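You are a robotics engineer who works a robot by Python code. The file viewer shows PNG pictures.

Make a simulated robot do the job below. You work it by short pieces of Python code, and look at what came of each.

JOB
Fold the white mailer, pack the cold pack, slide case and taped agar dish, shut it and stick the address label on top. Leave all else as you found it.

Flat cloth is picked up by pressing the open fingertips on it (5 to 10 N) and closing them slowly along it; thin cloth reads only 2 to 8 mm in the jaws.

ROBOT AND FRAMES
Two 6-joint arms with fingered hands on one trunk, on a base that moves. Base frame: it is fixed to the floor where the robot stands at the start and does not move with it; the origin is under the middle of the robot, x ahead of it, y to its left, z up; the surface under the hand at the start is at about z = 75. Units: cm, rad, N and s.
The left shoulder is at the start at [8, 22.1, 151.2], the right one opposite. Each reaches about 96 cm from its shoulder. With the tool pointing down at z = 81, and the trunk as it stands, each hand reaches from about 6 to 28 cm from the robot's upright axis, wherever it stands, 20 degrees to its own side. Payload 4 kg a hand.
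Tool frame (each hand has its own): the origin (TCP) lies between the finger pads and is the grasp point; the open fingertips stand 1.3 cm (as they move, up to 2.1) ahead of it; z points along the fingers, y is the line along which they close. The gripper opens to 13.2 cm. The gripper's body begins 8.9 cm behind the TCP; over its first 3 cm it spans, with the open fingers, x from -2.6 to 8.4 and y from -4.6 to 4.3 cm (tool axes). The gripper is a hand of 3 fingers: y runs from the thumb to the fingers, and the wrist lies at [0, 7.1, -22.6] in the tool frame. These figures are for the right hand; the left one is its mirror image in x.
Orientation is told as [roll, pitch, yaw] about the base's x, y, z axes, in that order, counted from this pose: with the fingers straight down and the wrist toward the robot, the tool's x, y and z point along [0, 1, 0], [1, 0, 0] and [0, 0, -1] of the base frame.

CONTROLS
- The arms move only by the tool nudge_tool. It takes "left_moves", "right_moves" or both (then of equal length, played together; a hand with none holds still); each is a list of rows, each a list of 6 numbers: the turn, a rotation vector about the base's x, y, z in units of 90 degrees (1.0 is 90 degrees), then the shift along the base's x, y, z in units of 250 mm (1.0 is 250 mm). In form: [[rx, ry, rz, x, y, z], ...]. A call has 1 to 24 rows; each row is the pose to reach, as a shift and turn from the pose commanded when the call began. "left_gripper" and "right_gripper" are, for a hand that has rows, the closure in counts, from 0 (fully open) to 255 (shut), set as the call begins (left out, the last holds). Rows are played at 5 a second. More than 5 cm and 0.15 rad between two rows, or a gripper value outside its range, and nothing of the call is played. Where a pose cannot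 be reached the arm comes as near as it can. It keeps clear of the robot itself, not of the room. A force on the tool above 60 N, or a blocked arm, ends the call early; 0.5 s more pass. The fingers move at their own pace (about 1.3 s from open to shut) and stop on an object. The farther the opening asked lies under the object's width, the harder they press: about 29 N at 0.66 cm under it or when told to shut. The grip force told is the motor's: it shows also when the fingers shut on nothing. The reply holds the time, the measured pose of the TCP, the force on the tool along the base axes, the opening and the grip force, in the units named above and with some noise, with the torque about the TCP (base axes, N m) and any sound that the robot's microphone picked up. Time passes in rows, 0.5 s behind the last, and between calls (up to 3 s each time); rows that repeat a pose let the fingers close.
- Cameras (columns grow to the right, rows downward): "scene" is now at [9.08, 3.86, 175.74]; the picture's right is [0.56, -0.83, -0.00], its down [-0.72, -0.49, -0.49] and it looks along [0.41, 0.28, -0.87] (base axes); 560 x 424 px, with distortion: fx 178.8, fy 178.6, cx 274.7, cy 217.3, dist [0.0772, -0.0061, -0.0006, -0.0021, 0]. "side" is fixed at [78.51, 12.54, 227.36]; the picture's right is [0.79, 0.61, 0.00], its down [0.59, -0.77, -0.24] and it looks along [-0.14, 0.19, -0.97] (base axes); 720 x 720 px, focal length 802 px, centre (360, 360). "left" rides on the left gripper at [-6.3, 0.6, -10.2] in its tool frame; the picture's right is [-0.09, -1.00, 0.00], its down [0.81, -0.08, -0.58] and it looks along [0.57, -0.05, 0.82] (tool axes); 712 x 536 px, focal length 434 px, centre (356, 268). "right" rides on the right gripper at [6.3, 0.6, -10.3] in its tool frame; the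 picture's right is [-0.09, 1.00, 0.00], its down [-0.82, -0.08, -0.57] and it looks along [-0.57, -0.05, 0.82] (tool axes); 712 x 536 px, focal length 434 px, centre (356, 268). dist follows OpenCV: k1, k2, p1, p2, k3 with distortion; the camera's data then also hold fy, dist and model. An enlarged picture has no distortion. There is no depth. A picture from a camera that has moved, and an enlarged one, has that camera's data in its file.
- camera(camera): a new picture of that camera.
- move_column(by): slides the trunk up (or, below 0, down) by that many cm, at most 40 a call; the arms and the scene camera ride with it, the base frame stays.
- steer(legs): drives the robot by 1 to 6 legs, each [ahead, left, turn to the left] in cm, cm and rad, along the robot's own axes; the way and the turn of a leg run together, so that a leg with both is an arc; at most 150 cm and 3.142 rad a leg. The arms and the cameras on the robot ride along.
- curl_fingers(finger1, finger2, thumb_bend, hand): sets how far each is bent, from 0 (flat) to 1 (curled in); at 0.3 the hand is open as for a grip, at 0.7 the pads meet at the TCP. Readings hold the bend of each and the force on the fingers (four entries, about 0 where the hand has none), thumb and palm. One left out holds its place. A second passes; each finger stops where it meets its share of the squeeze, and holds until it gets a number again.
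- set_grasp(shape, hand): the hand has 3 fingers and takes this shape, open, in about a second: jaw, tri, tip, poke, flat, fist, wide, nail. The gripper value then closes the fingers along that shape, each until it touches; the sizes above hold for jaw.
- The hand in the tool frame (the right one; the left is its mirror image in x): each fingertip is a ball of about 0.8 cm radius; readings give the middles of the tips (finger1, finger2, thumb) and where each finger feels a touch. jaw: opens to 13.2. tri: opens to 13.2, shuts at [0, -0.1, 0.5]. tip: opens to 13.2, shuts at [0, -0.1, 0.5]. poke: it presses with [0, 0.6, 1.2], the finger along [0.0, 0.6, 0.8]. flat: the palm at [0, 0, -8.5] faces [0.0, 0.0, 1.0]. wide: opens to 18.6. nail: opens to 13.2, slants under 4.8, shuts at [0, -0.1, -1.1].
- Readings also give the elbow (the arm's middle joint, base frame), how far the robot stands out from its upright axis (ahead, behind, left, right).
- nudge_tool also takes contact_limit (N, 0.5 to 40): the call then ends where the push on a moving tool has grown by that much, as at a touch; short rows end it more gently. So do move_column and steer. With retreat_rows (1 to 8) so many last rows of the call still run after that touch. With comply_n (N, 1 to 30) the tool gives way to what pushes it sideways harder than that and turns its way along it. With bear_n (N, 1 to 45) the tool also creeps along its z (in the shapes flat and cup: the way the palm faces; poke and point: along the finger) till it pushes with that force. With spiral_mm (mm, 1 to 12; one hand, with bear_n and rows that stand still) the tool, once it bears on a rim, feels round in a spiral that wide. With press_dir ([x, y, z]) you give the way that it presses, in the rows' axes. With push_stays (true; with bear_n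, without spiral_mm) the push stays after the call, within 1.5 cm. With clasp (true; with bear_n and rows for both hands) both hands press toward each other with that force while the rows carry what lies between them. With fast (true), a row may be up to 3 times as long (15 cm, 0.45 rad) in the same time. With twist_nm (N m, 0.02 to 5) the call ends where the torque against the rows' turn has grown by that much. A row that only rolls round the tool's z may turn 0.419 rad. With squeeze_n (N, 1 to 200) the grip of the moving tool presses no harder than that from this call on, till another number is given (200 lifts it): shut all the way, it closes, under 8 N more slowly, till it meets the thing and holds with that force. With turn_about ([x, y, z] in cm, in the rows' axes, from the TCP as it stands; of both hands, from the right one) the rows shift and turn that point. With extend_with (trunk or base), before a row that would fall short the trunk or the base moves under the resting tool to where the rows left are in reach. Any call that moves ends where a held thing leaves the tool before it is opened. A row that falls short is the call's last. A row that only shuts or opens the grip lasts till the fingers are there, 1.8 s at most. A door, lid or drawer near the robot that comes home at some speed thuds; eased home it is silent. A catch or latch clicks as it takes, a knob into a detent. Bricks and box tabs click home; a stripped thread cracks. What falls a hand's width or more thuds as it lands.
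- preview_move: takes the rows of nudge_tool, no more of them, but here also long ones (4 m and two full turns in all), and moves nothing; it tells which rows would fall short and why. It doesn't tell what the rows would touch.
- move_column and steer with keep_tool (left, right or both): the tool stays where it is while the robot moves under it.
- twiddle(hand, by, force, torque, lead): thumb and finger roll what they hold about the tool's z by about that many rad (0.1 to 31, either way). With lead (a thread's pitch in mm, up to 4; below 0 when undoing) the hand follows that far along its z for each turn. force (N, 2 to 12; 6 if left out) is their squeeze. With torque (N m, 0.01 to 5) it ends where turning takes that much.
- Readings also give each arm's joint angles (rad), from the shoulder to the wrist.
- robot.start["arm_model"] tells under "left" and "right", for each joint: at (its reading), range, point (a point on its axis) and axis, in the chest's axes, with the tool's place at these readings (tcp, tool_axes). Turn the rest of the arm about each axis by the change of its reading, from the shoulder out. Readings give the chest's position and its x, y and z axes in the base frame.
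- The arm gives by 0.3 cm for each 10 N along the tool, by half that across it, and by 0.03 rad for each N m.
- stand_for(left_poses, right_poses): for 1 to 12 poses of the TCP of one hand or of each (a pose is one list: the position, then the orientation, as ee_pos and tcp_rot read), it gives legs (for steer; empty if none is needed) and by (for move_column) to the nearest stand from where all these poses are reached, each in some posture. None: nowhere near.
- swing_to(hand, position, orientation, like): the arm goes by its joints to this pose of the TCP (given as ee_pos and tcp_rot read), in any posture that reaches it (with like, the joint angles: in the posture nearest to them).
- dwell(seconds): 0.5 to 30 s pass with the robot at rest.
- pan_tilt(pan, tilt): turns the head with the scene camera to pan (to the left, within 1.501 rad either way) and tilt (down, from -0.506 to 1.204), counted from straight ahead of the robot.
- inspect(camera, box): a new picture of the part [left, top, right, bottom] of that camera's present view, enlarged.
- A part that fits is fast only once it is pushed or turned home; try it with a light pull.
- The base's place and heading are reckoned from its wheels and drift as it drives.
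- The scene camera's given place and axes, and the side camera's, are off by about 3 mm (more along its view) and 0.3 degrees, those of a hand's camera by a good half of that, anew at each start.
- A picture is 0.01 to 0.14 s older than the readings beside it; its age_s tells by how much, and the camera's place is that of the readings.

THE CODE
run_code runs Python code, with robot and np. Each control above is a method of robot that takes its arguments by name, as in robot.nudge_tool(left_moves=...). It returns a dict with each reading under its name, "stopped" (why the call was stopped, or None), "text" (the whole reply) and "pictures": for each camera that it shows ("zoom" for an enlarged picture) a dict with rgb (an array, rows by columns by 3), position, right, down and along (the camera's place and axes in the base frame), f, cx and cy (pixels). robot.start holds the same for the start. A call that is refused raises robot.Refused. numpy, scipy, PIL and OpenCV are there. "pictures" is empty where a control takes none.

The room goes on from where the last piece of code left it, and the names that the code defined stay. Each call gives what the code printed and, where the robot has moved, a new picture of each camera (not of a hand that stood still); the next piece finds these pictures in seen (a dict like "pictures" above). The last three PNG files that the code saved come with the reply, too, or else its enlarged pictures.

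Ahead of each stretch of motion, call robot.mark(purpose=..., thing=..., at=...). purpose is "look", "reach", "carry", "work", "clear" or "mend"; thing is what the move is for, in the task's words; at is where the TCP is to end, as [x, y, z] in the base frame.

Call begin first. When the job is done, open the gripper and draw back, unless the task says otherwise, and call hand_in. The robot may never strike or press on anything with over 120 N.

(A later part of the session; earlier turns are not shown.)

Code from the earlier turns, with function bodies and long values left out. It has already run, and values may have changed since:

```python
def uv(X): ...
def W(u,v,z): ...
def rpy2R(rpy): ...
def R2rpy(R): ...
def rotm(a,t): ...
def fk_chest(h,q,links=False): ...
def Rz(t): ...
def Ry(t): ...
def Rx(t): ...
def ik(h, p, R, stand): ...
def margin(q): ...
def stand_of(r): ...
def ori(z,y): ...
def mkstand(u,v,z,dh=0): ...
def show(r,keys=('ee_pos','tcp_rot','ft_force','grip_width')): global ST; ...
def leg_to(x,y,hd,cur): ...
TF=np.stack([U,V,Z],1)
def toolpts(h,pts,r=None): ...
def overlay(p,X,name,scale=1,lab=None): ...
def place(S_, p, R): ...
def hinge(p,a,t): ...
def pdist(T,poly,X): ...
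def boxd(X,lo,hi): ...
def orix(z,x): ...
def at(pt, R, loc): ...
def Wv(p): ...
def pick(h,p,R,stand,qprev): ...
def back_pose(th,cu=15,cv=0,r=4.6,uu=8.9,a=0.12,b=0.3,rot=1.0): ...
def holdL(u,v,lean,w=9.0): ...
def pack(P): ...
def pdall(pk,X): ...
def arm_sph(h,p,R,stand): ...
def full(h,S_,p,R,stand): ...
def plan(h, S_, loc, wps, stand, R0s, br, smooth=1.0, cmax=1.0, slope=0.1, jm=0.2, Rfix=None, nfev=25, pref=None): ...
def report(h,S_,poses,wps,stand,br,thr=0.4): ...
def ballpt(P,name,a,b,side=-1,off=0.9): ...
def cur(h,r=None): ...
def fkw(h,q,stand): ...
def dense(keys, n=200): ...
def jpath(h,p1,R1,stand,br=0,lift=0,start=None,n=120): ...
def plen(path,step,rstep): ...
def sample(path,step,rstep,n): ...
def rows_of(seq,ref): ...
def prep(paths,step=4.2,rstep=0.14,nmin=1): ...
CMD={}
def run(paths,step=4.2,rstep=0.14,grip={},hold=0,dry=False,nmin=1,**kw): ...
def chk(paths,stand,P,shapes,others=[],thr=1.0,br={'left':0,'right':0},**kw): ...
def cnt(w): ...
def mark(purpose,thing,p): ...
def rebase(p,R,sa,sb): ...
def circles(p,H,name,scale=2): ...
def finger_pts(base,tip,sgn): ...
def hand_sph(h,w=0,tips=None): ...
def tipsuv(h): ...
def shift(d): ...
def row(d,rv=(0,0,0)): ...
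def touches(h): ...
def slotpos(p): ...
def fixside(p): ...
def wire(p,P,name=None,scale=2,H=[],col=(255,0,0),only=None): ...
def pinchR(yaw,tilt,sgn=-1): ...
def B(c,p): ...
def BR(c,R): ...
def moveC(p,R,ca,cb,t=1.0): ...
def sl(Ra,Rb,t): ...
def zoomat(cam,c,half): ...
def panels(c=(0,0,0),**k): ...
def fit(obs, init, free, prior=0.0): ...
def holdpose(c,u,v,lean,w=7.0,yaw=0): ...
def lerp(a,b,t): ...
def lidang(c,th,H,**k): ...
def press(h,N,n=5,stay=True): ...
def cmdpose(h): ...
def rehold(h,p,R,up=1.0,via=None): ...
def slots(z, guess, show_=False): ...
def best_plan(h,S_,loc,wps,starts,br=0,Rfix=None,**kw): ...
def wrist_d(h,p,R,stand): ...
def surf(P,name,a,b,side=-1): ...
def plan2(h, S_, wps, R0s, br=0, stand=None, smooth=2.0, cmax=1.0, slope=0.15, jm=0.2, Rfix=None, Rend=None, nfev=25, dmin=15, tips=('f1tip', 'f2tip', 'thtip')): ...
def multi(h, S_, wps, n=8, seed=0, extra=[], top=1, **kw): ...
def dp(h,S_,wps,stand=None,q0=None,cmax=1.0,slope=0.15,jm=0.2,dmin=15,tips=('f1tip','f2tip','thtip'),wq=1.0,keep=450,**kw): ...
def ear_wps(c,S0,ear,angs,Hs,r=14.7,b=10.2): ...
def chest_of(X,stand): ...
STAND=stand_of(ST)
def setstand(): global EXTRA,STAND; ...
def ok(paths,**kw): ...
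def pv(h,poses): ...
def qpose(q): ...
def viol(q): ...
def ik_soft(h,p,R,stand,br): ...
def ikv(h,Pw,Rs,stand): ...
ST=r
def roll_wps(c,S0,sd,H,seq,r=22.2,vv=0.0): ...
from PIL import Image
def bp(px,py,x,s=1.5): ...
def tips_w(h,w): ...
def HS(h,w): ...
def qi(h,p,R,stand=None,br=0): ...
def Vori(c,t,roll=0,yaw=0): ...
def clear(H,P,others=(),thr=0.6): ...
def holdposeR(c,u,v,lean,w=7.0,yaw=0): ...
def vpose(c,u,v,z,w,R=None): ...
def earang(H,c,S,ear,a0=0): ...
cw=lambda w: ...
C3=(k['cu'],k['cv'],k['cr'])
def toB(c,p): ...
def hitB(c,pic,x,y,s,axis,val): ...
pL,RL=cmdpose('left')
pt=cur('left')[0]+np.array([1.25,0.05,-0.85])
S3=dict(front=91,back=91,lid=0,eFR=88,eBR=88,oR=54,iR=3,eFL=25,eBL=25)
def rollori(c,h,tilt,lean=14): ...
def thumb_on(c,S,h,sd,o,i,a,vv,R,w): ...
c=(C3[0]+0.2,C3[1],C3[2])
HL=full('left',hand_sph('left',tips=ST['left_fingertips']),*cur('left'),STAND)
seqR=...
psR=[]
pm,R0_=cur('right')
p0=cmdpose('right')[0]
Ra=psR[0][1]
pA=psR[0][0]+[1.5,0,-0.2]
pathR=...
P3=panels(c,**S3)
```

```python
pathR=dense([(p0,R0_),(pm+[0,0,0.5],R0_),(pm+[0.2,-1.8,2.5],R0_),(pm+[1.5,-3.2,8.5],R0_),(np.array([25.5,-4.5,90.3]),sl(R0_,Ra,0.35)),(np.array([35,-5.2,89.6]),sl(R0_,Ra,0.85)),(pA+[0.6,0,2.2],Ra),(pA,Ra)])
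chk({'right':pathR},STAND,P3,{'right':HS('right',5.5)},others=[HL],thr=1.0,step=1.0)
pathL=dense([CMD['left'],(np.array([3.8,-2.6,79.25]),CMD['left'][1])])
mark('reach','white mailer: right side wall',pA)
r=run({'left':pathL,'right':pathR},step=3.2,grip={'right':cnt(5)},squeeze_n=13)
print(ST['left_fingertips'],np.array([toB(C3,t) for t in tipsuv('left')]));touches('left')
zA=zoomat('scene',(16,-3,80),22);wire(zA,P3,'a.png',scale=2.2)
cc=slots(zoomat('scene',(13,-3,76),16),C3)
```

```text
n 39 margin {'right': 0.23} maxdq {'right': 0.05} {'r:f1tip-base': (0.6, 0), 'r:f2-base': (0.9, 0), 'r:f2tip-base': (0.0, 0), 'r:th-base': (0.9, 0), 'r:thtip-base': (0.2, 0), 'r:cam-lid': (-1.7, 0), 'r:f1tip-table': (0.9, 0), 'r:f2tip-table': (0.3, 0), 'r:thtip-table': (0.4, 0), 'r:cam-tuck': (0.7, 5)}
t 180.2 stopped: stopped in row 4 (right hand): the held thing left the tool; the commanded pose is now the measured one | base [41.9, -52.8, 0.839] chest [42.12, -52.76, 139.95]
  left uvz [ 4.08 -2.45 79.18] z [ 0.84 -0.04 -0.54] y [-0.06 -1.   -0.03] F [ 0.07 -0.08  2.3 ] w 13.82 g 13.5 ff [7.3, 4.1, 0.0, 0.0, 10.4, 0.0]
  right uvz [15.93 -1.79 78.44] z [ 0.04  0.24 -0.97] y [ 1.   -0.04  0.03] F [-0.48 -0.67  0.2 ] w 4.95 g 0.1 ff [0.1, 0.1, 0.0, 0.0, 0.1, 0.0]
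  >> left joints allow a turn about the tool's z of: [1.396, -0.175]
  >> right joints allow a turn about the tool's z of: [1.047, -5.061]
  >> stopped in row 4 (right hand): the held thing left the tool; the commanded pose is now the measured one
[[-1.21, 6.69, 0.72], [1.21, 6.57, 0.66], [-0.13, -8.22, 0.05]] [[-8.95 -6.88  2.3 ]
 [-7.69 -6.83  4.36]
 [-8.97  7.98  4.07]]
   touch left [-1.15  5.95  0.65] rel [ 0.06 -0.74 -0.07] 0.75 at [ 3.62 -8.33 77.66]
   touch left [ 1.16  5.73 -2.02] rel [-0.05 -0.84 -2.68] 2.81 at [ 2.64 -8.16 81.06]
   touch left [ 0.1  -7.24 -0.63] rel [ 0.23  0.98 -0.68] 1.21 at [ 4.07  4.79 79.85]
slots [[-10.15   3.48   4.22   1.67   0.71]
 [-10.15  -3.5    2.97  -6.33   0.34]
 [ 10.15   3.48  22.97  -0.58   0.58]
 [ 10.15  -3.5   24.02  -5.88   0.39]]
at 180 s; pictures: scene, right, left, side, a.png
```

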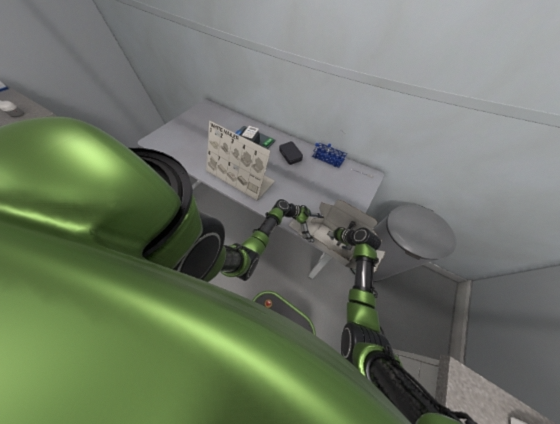

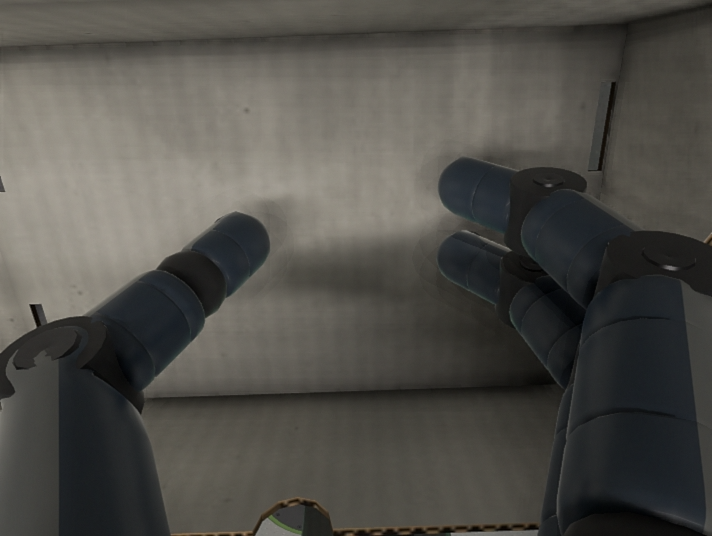

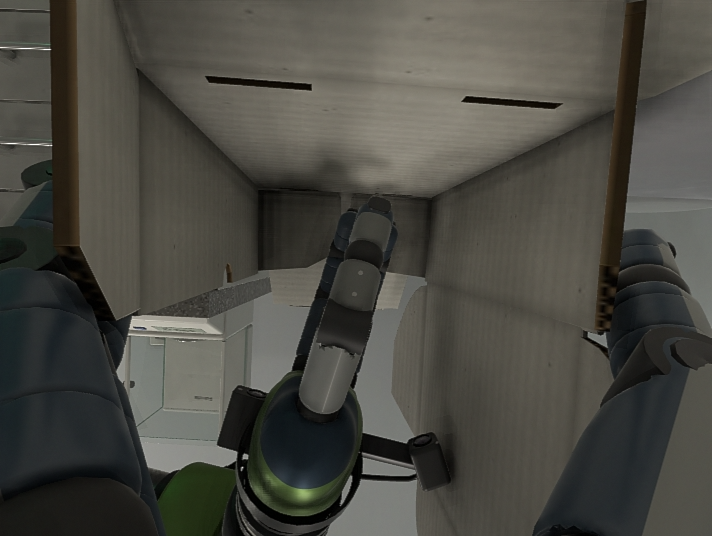

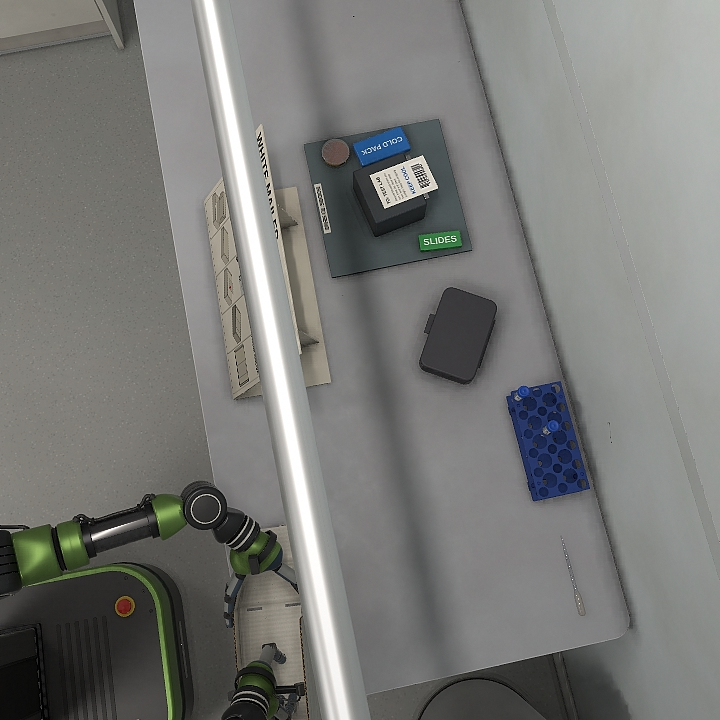

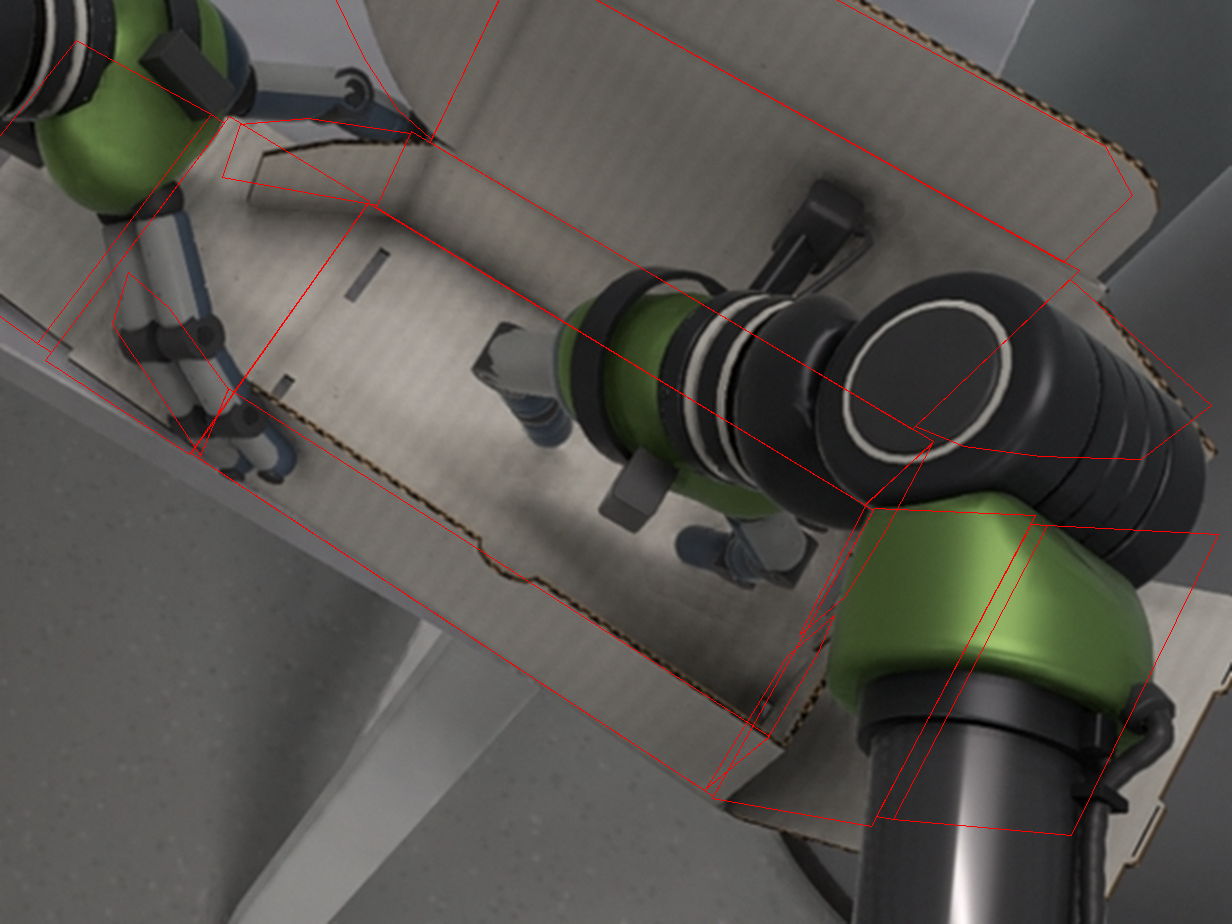

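```python
zA=zoomat('scene',(27,-4,80),14);Image.fromarray(zA['rgb']).resize((1400,1060),Image.LANCZOS).save('a.png')
RW=robot.camera(camera='right')['pictures']['right'];LW=robot.camera(camera='left')['pictures']['left']
Image.fromarray(RW['rgb']).resize((1424,1072),Image.LANCZOS).save('b.png')
ZL2=robot.inspect(camera='left',box=[230,160,470,340])['pictures']['zoom'];Image.fromarray(ZL2['rgb']).resize((1424,1072),Image.LANCZOS).save('c.png')
```

```text
at 180 s; pictures: a.png, b.png, c.png
```

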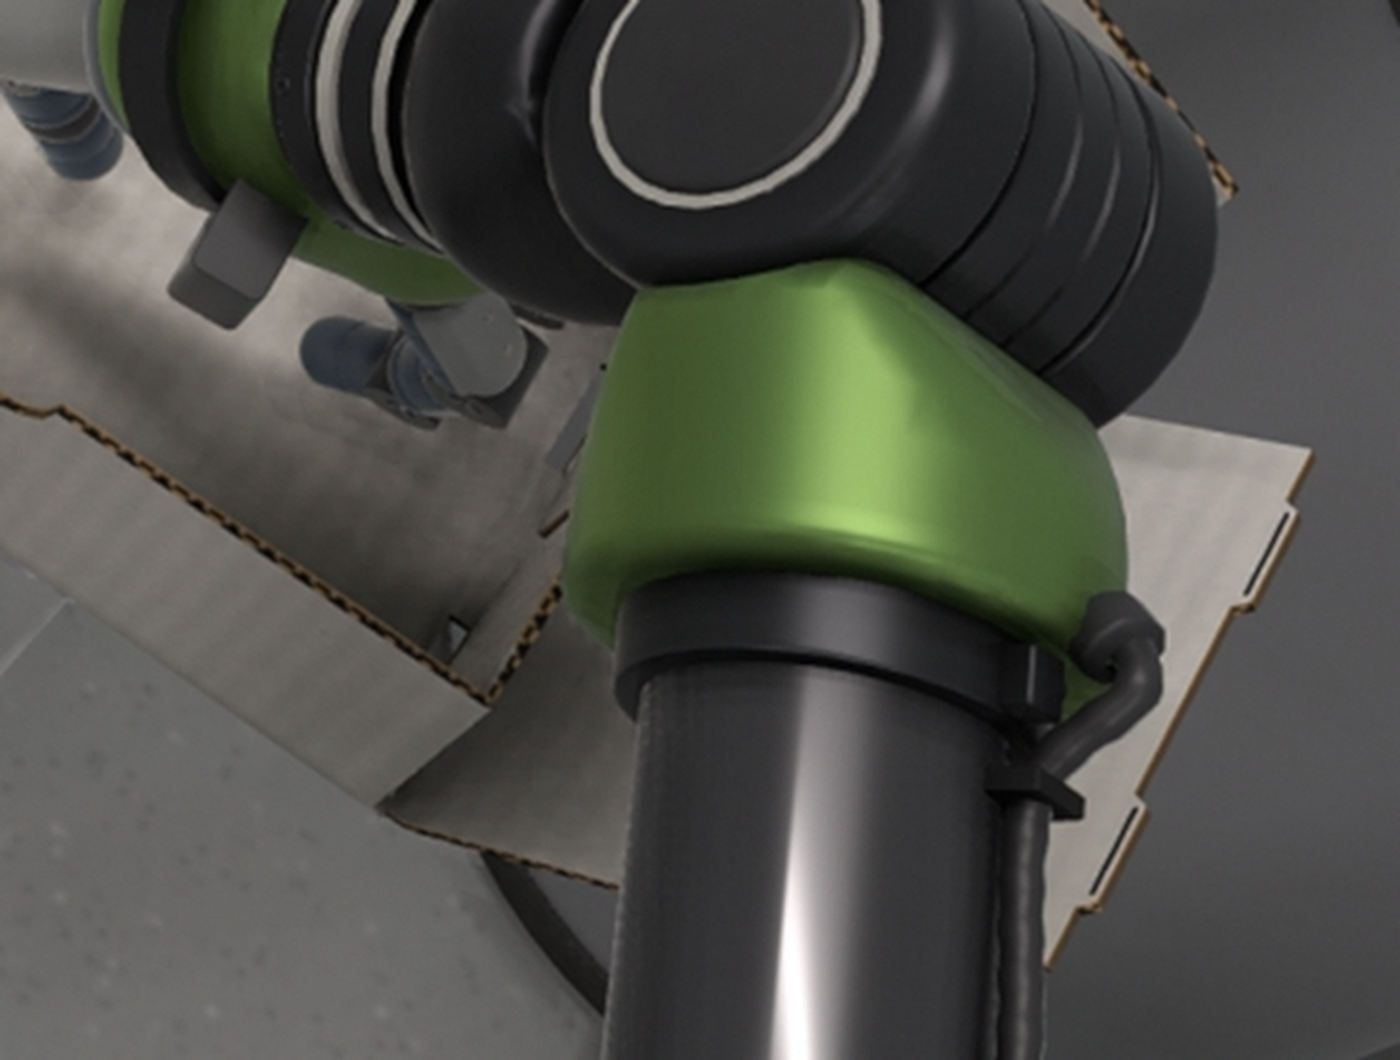

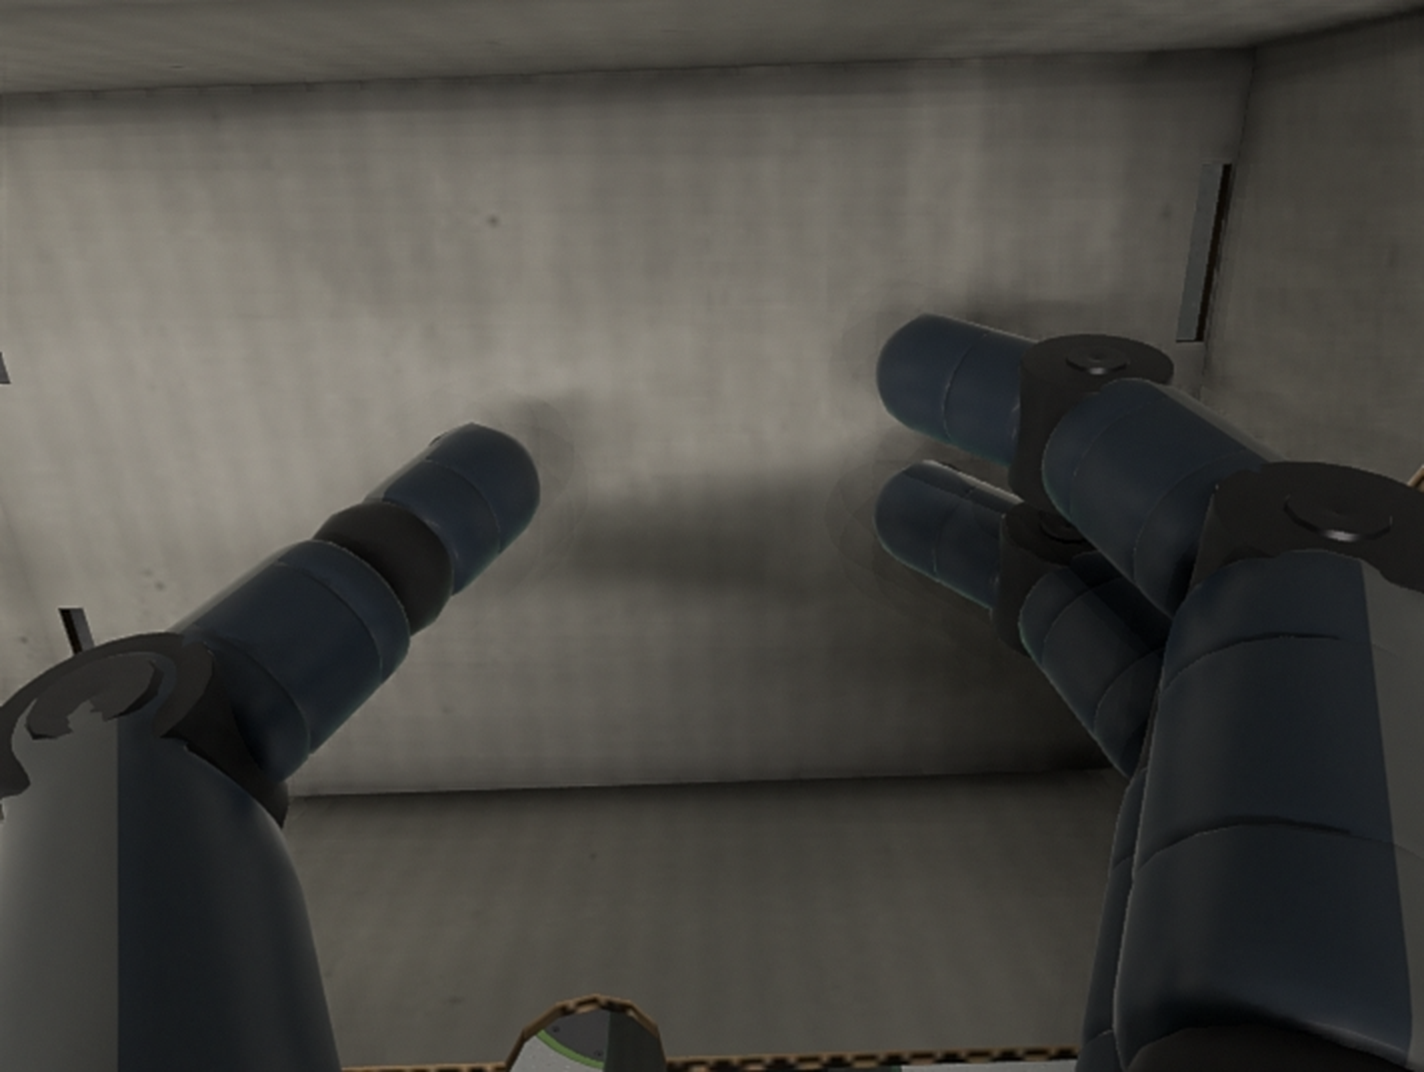

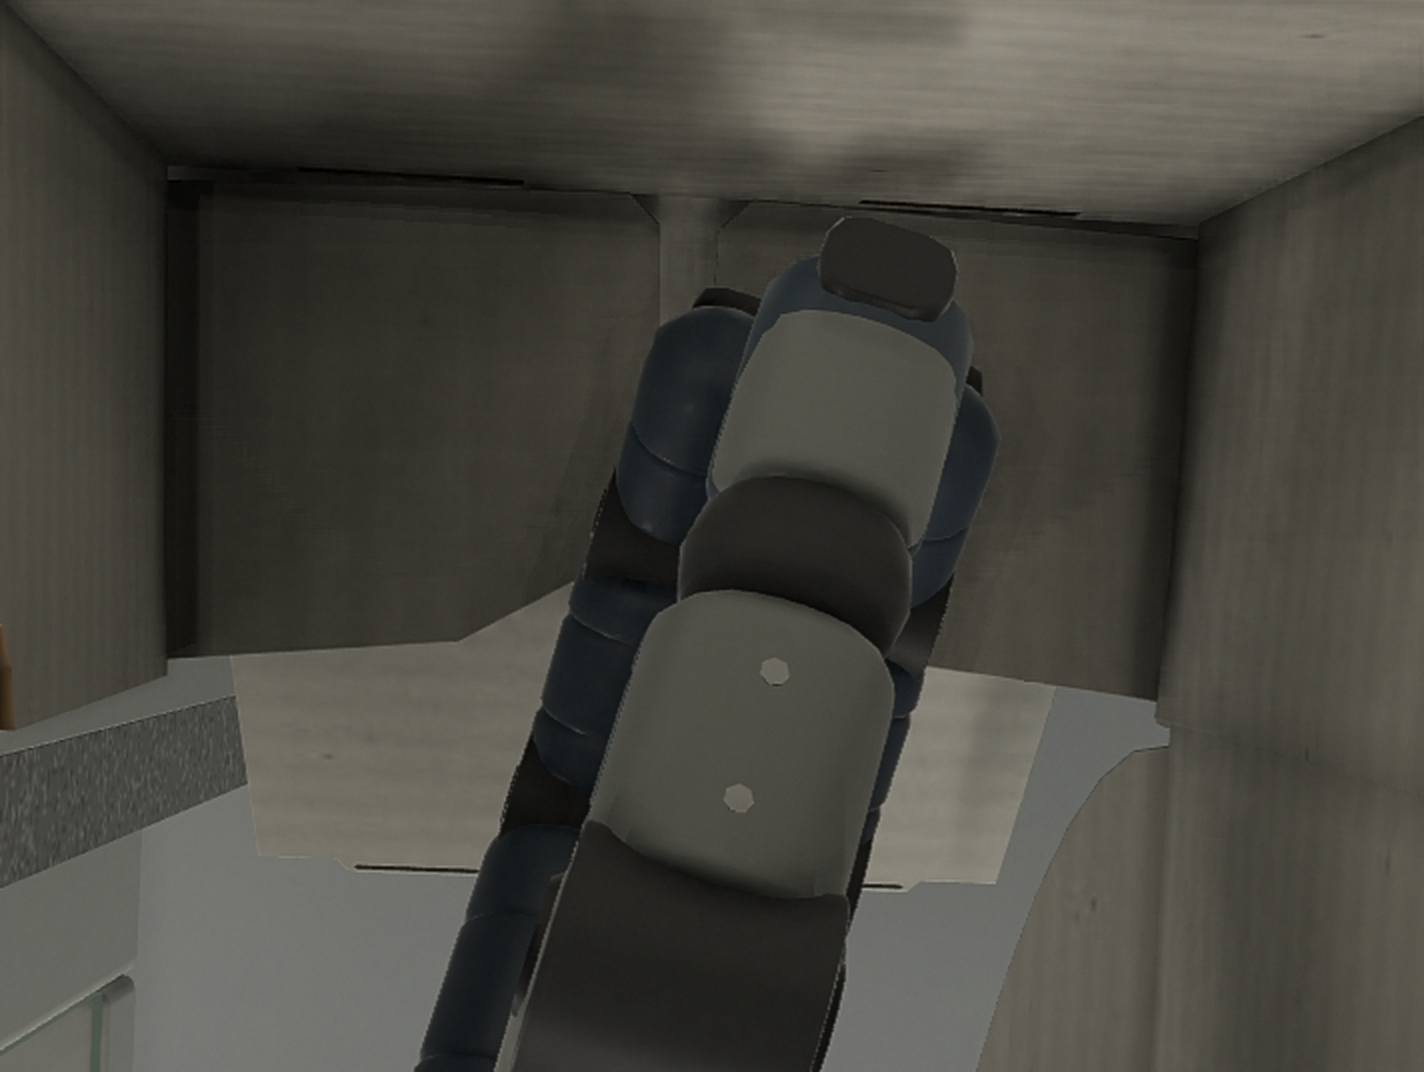

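```python
obs=[(RW,2,'base',10.15,3.48,1203,252),(RW,2,'base',10.35,6.55,1255,48),(LW,1,'base',-10.15,-3.5,258,83),(LW,1,'base',-10.15,3.48,511,102),(ZL2,2,'base',10.35,-6.55,167,172),(ZL2,2,'base',10.35,6.55,1199,228),
(ZL2,2,'iR',24.4,-6.1,256,855),(ZL2,2,'iR',24.4,6.1,996,883),(zA,2.5,'iR',24.4,6.1,1310,452),(zA,2.5,'iR',24.4,-6.1,1047,968),(ZL2,2,'front',10.35,-12.9,167,675),(ZL2,2,'back',10.35,12.9,1157,718)]
k,Pf=fit(obs,dict(cu=13.6,cv=-2.8,cr=-3.8,**S3),['cu','cv','cr','oR','iR','front','back'])
wire(zA,Pf,'a.png',scale=2);wire(RW,Pf,'b.png',scale=1.5)
```

```text
{'cu': 13.85, 'cv': -2.52, 'cr': -5.47, 'front': 94.92, 'back': 93.47, 'lid': 0.0, 'eFR': 88.0, 'eBR': 88.0, 'oR': 34.11, 'iR': 21.88, 'eFL': 25.0, 'eBL': 25.0} res [0.17 0.06 0.14 0.16 0.21 0.16 0.11 0.12 0.13 0.21 0.11 0.08]
at 180 s; pictures: a.png, b.png
```

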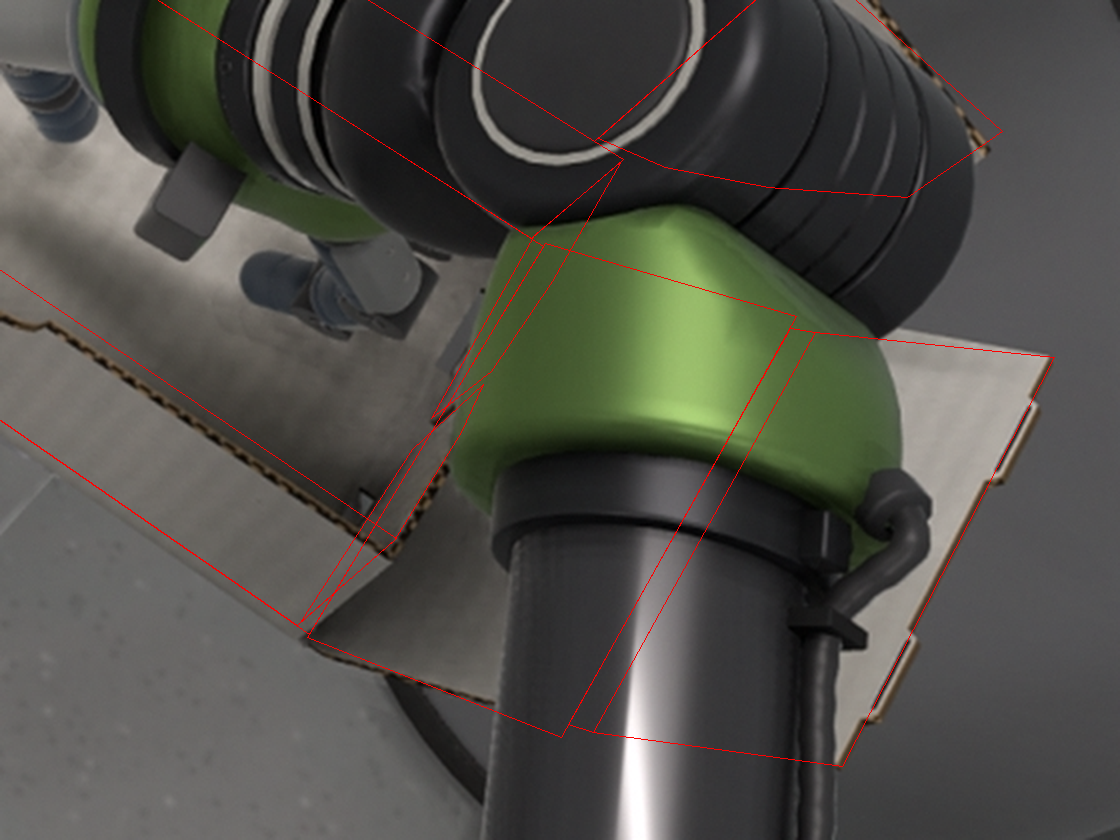

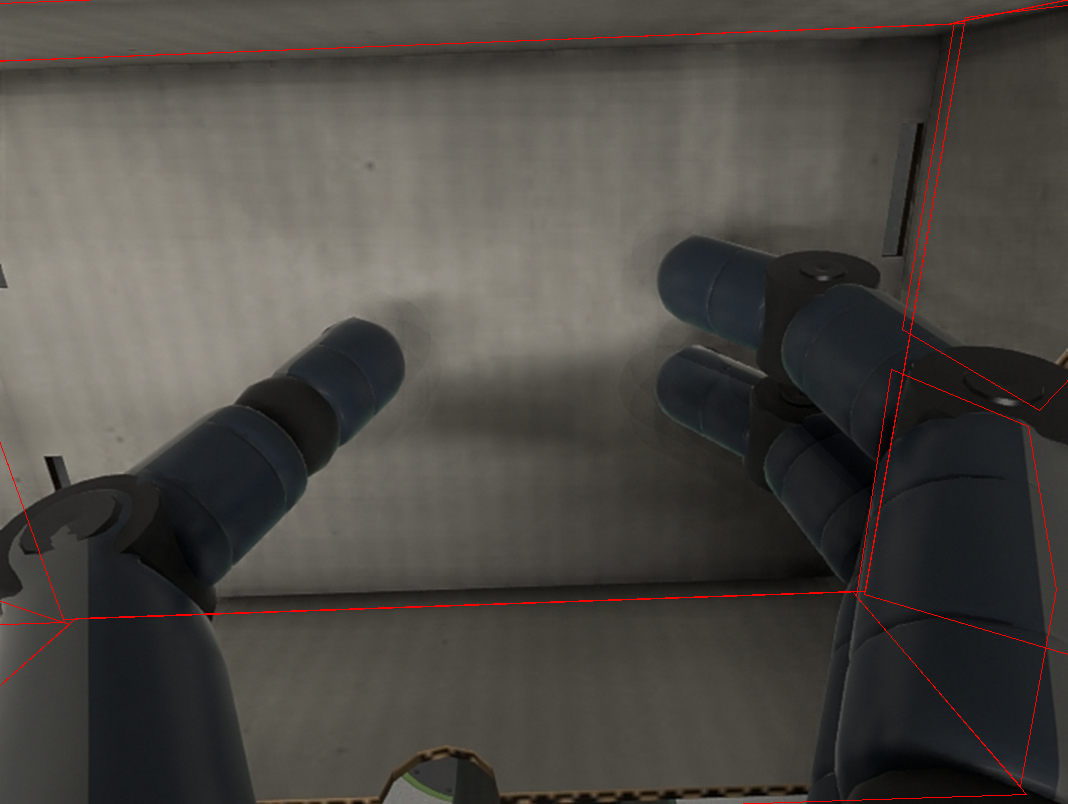

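```python
C4=(13.85,-2.6,-5.3);c=C4;S3=dict(front=92,back=92,lid=0,eFR=88,eBR=88,oR=44,iR=3,eFL=30,eBL=35);P3=panels(c,**S3)
HL=full('left',hand_sph('left',tips=ST['left_fingertips']),*cur('left'),STAND)
seqR=[(44,3,23.6,30),(57,5,23.5,28),(70,7,23.4,25),(83,11,23.2,22),(91,22,23.0,18),(91,45,22.7,13),(91,70,22.4,7),(91,95,22.2,2),(91,120,22.0,0),(91,148,21.9,0)]
def mkroll(c,seqR,h='right',sd='R',S=None,w=5,vv=-0.8,others=[],lean=14):
    ps=[]
    for o,i,a,t in seqR:
        R=rollori(c,h,t,lean);p,P=thumb_on(c,S,h,sd,o,i,a,vv,R,w);ps.append((p,R))
        print(o,i,p,toB(c,p+TF.T@R@np.array(tips_w(h,w)[2])),qi(h,p,R),clear(full(h,HS(h,w),p,R,STAND),P,others,0.7))
    return ps
psR=mkroll(c,seqR,S=S3,others=[HL])
pm,R0_=cur('right');Ra=psR[0][1];pA=psR[0][0]+[1.4,0,-0.3]
pathR=dense([(pm,R0_),(pm+[1.2,-2.0,6.5],R0_),(np.array([25.5,-4.6,88.5]),sl(R0_,Ra,0.3)),(np.array([36.5,-5.6,87.8]),sl(R0_,Ra,0.82)),(pA+[0.7,0,2.2],Ra),(pA,Ra)])
chk({'right':pathR},STAND,P3,{'right':HS('right',5)},others=[HL],thr=1.2,step=1.0);print(ok({'right':pathR}))
```

```text
44 3 [37.91 -5.74 81.77] [21.1  -0.8   7.87] q [ 0.47  0.14  1.36  1.23 -1.74  1.21] m 0.27 D 61 wd 43 {'th-iR': 0.0}
57 5 [35.33 -5.5  84.27] [18.46 -0.8  10.25] q [ 0.4   0.09  1.5   1.21 -1.71  1.32] m 0.30 D 58 wd 42 {'th-iR': 0.0, 'thtip-iR': 0.4}
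70 7 [32.49 -5.23 85.93] [15.55 -0.8  11.74] q [ 0.32  0.06  1.61  1.17 -1.65  1.41] m 0.35 D 55 wd 41 {'th-iR': 0.0, 'thtip-iR': 0.2}
83 11 [29.21 -4.93 86.71] [12.2  -0.8  12.35] q [ 0.21  0.04  1.68  1.11 -1.58  1.48] m 0.42 D 54 wd 40 {'th-iR': 0.0, 'thtip-iR': 0.0}
91 22 [26.57 -4.69 86.68] [ 9.49 -0.8  12.09] q [ 0.12  0.03  1.72  1.02 -1.52  1.54] m 0.49 D 53 wd 39 {'th-iR': 0.2, 'thtip-iR': -0.0}
91 45 [24.88 -4.53 85.9 ] [ 7.76 -0.8  11.02] q [ 0.03  0.03  1.73  0.91 -1.47  1.59] m 0.54 D 52 wd 39 {'th-iR': 0.5, 'thtip-iR': -0.0}
91 70 [23.68 -4.42 84.58] [ 6.53 -0.8   9.34] q [-0.05  0.04  1.72  0.79 -1.42  1.63] m 0.58 D 53 wd 40 {'thtip-iR': 0.0}
91 95 [23.17 -4.37 82.98] [ 6.03 -0.8   7.44] q [-0.11  0.05  1.68  0.69 -1.39  1.66] m 0.62 D 54 wd 40 {'thtip-iR': -0.0}
91 120 [23.44 -4.4  81.26] [ 6.32 -0.8   5.6 ] q [-0.12  0.05  1.64  0.66 -1.35  1.64] m 0.65 D 55 wd 40 {'thtip-iR': -0.0}
91 148 [24.47 -4.49 79.54] [ 7.35 -0.8   3.88] q [-0.1   0.05  1.59  0.67 -1.33  1.59] m 0.68 D 56 wd 40 {'thtip-iR': 0.0}
n 37 margin {'right': 0.21} maxdq {'right': 0.05} {'r:cam-lid': (-0.7, 0), 'r:cam-tuck': (0.1, 3), 'r:f2tip-iR': (0.9, 22)}
True
at 180 s; pictures: scene, side
```

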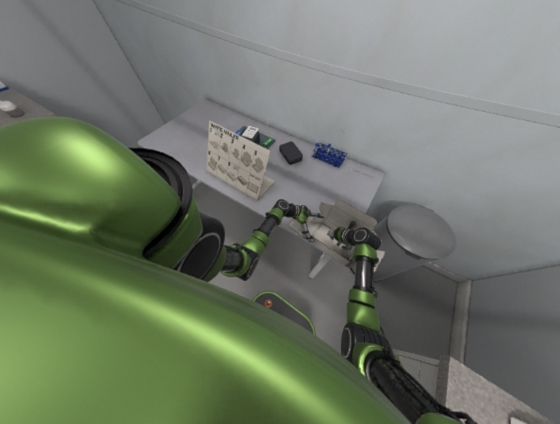

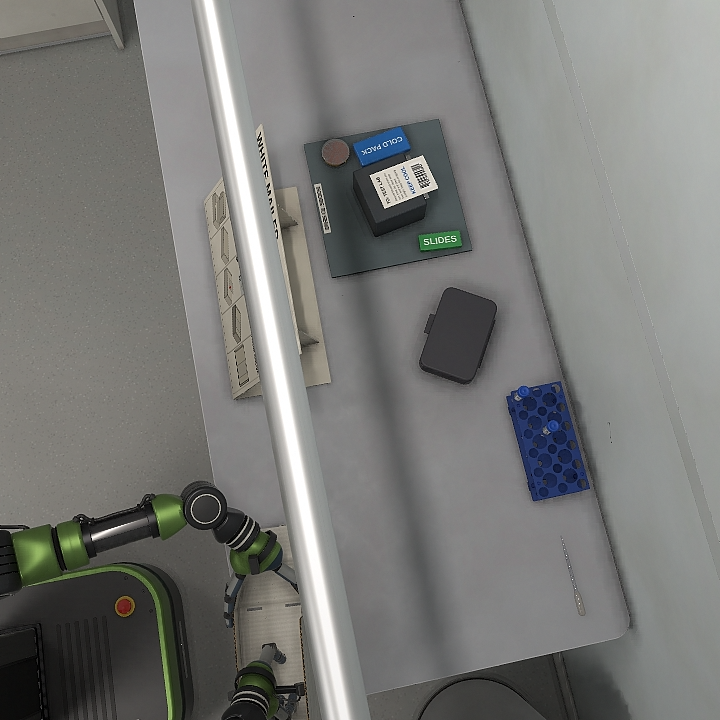

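```python
pathR=dense([(pm,R0_),(pm+[0.3,-1.2,1.5],R0_),(pm+[1.5,-2.7,6.5],R0_),(np.array([25.5,-4.8,88.7]),sl(R0_,Ra,0.3)),(np.array([36.5,-5.6,88.0]),sl(R0_,Ra,0.82)),(pA+[0.7,0,2.2],Ra),(pA,Ra)])
mark('reach','white mailer: right side wall',pA)
r=run({'right':pathR},step=3.8,squeeze_n=200)
if not r['stopped']:
    mark('work','white mailer: right side wall',psR[4][0])
    r=run({'right':dense([CMD['right']]+psR[:5])},step=1.2,contact_limit=6)
    touches('right');touches('left')
zA=zoomat('scene',(16,-3,80),22);wire(zA,panels(c,**dict(S3,oR=91,iR=22)),'a.png',scale=2.2)
```

```text
t 183.0 stopped: None | base [41.9, -52.79, 0.839] chest [42.06, -53.0, 140.01]
  left uvz [ 4.09 -2.48 79.3 ] z [ 0.84 -0.04 -0.54] y [-0.07 -1.   -0.04] F [-0.51  0.75 -1.1 ] w 13.83 g 13.3 ff [7.2, 3.9, 0.0, 0.0, 10.3, 0.0]
  right uvz [39.25 -5.58 81.37] z [-0.46  0.29 -0.84] y [ 0.86 -0.08 -0.5 ] F [ 0.56  0.88 -0.2 ] w 5.02 g 0.1 ff [0.1, 0.0, 0.0, 0.0, 0.0, 0.0]
  >> right joints allow a turn about the tool's z of: [1.571, -0.524]
t 187.1 stopped: stopped in row 9 (right hand): the force on the tool changed by as much as was asked; the commanded pose now lies on the row's line, as far along as the tool got | base [41.9, -52.79, 0.839] chest [42.09, -52.99, 140.0]
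  left uvz [ 3.79 -2.34 79.32] z [ 0.84 -0.04 -0.54] y [-0.07 -1.   -0.04] F [-4.32  1.03 -1.2 ] w 13.84 g 12.5 ff [7.1, 4.1, 0.1, 0.0, 10.9, 0.1]
  right uvz [33.12 -5.26 85.82] z [-0.4   0.28 -0.88] y [ 0.9  -0.09 -0.43] F [ 3.98  0.13 -0.1 ] w 4.99 g 0.1 ff [0.1, 0.0, 0.1, 0.1, 4.3, 0.0]
  >> right joints allow a turn about the tool's z of: [1.396, -0.524]
  >> stopped in row 9 (right hand): the force on the tool changed by as much as was asked; the commanded pose now lies on the row's line, as far along as the tool got
   touch right [-0.14 -4.65 -0.32] rel [-0.12 -1.21 -0.71] 1.41 at [29.04 -5.08 88.08]
   touch left [-1.16  5.95  0.59] rel [ 0.06 -0.54 -0.02] 0.54 at [ 3.26 -8.22 77.81]
   touch left [ 1.21  5.71 -2.03] rel [ 0.   -0.86 -2.69] 2.82 at [ 2.37 -8.04 81.23]
   touch left [ 0.09 -7.26 -0.62] rel [ 0.07  0.98 -0.46] 1.08 at [ 3.8   4.91 80.  ]
at 187 s; pictures: scene, right, side, a.png
```

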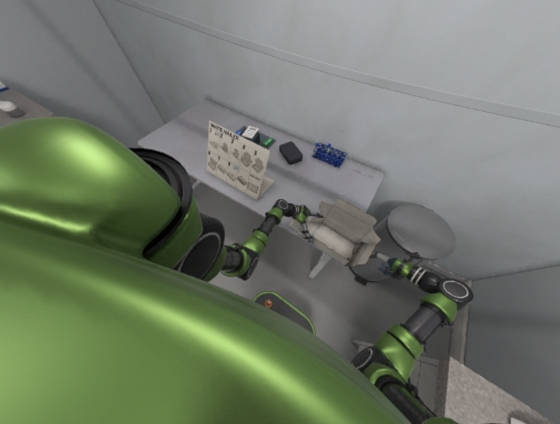

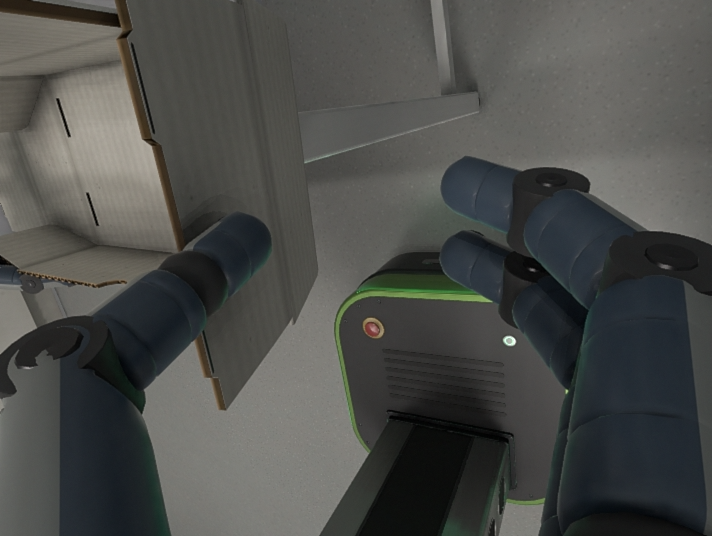

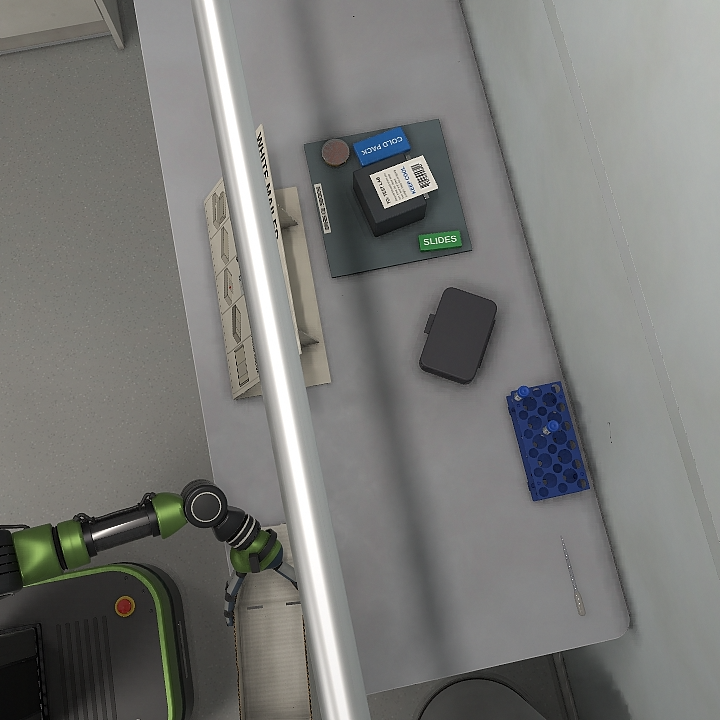

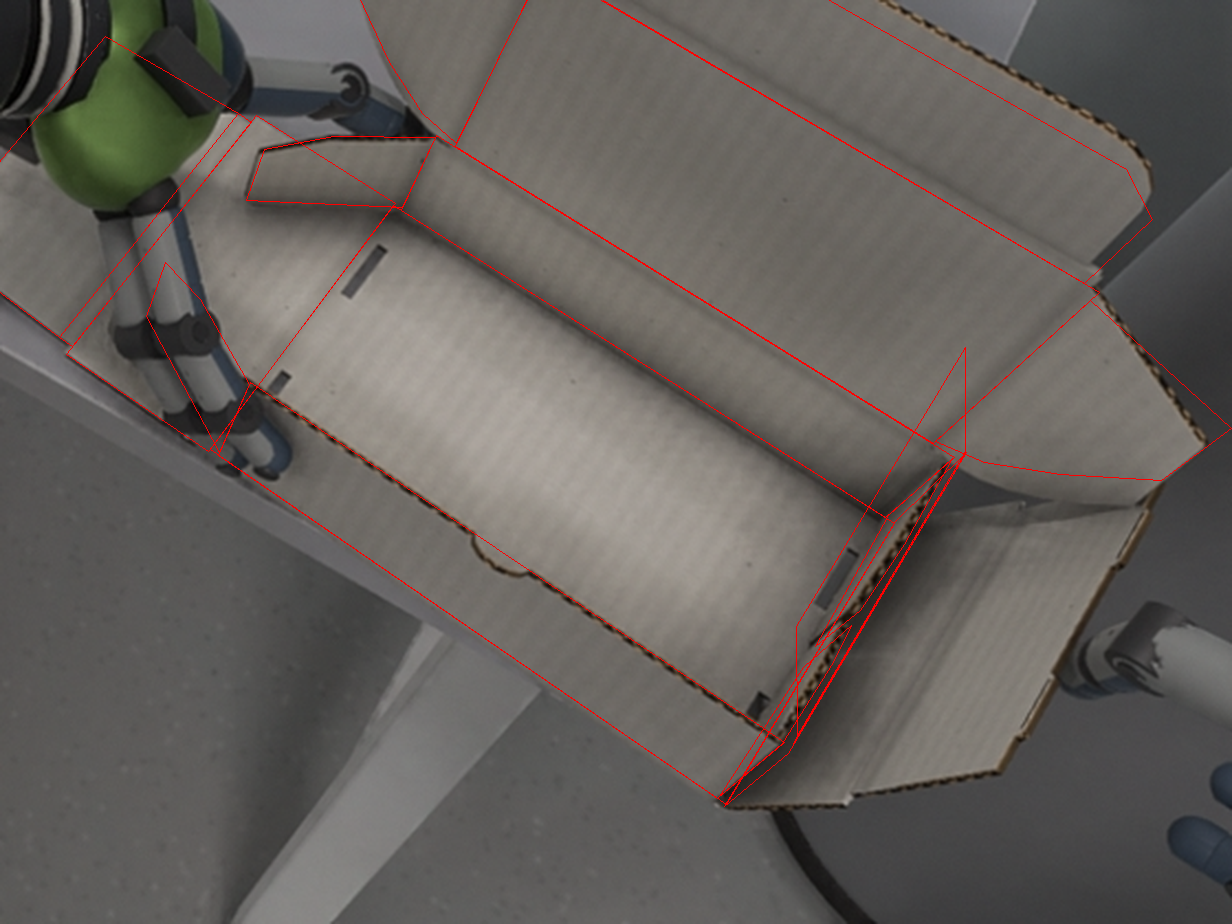

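```python
pc=B(c,(15,6.2,75.25+12.3))
z1=zoomat('scene',pc,5);Image.fromarray(z1['rgb']).resize((1120,848),Image.LANCZOS).save('a.png')
z2=robot.inspect(camera='left',box=[330,230,470,400])['pictures']['zoom'];Image.fromarray(z2['rgb']).save('b.png')
z3=robot.inspect(camera='right',box=[40,0,240,150])['pictures']['zoom'];Image.fromarray(z3['rgb']).save('c.png')
```

```text
at 187 s; pictures: a.png, b.png, c.png
```

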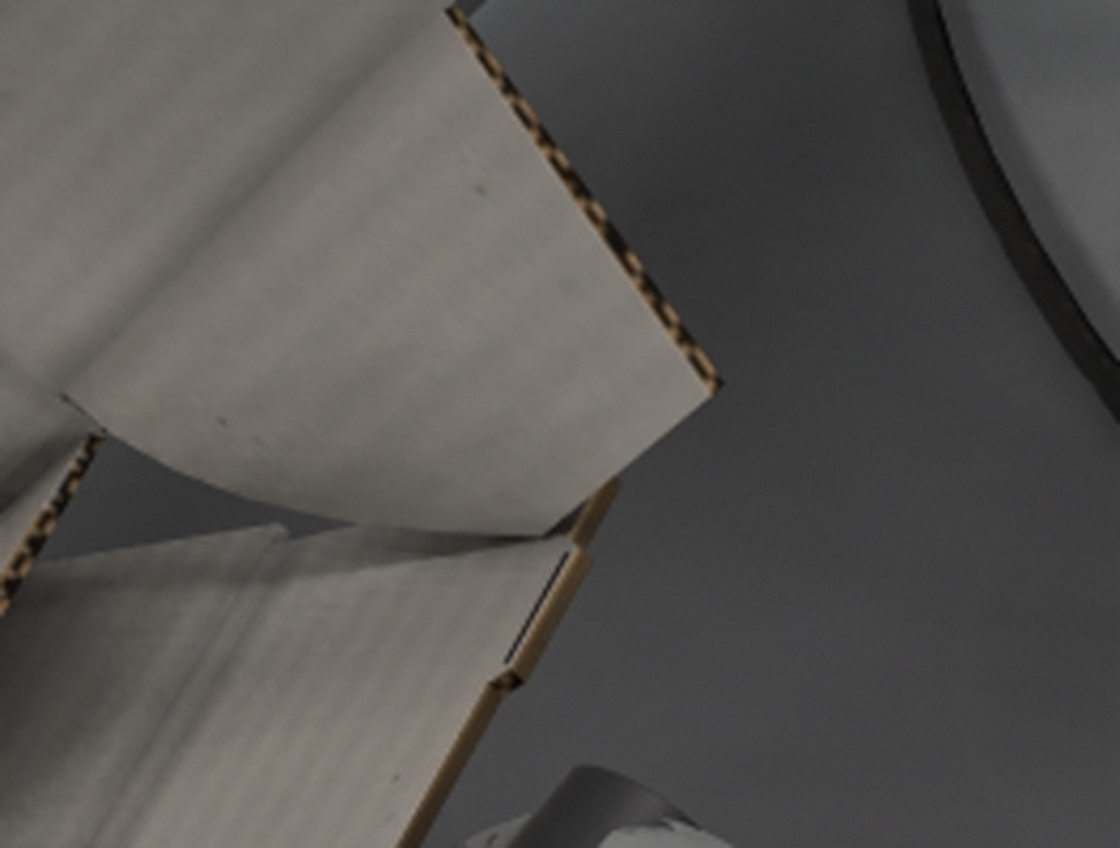

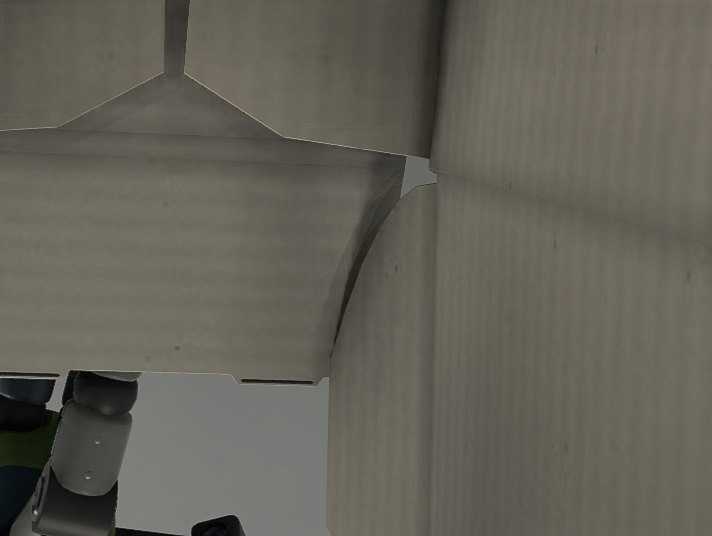

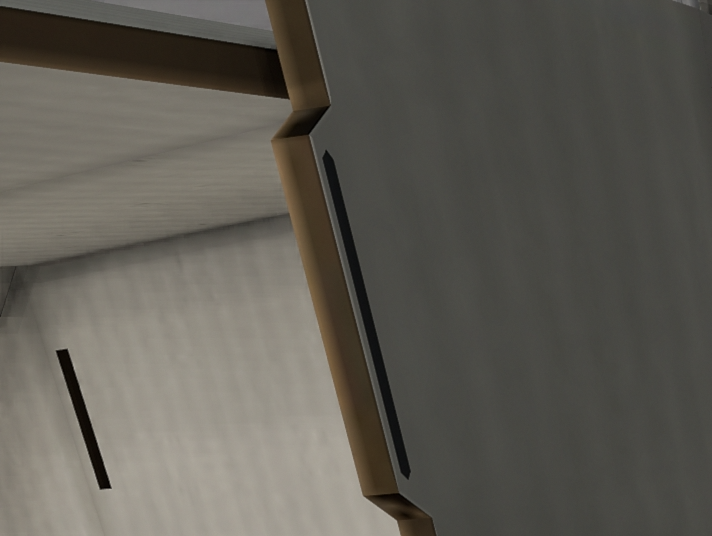

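```python
LW=robot.camera(camera='left')['pictures']['left']
Image.fromarray(LW['rgb']).resize((1424,1072),Image.LANCZOS).save('a.png')
for n,xy,u in (('flap tip low',(331,355),15.3),('flap tip hi',(329,525),15.3),('hinge low',(437,185),9.7),('hinge hi',(433,530),9.7),('wall top',(430,171),10.35),('tab end',(318,383),15.4),('tab in',(240,382),15.4),('ear tip F',(163,73),10.4),('ear tip B',(186,73),10.4)):
    print(n,hitB(c,z2,*xy,1,0,u))
```

```text
flap tip low [15.3   4.98 12.15]
flap tip hi [15.3   5.15 16.93]
hinge low [9.7  6.35 6.86]
hinge hi [ 9.7   6.67 15.12]
wall top [10.35  6.32  6.58]
tab end [15.4   4.67 12.96]
tab in [15.4   2.49 12.99]
ear tip F [10.4  -0.21  4.5 ]
ear tip B [10.4   0.34  4.48]
at 187 s; pictures: a.png
```

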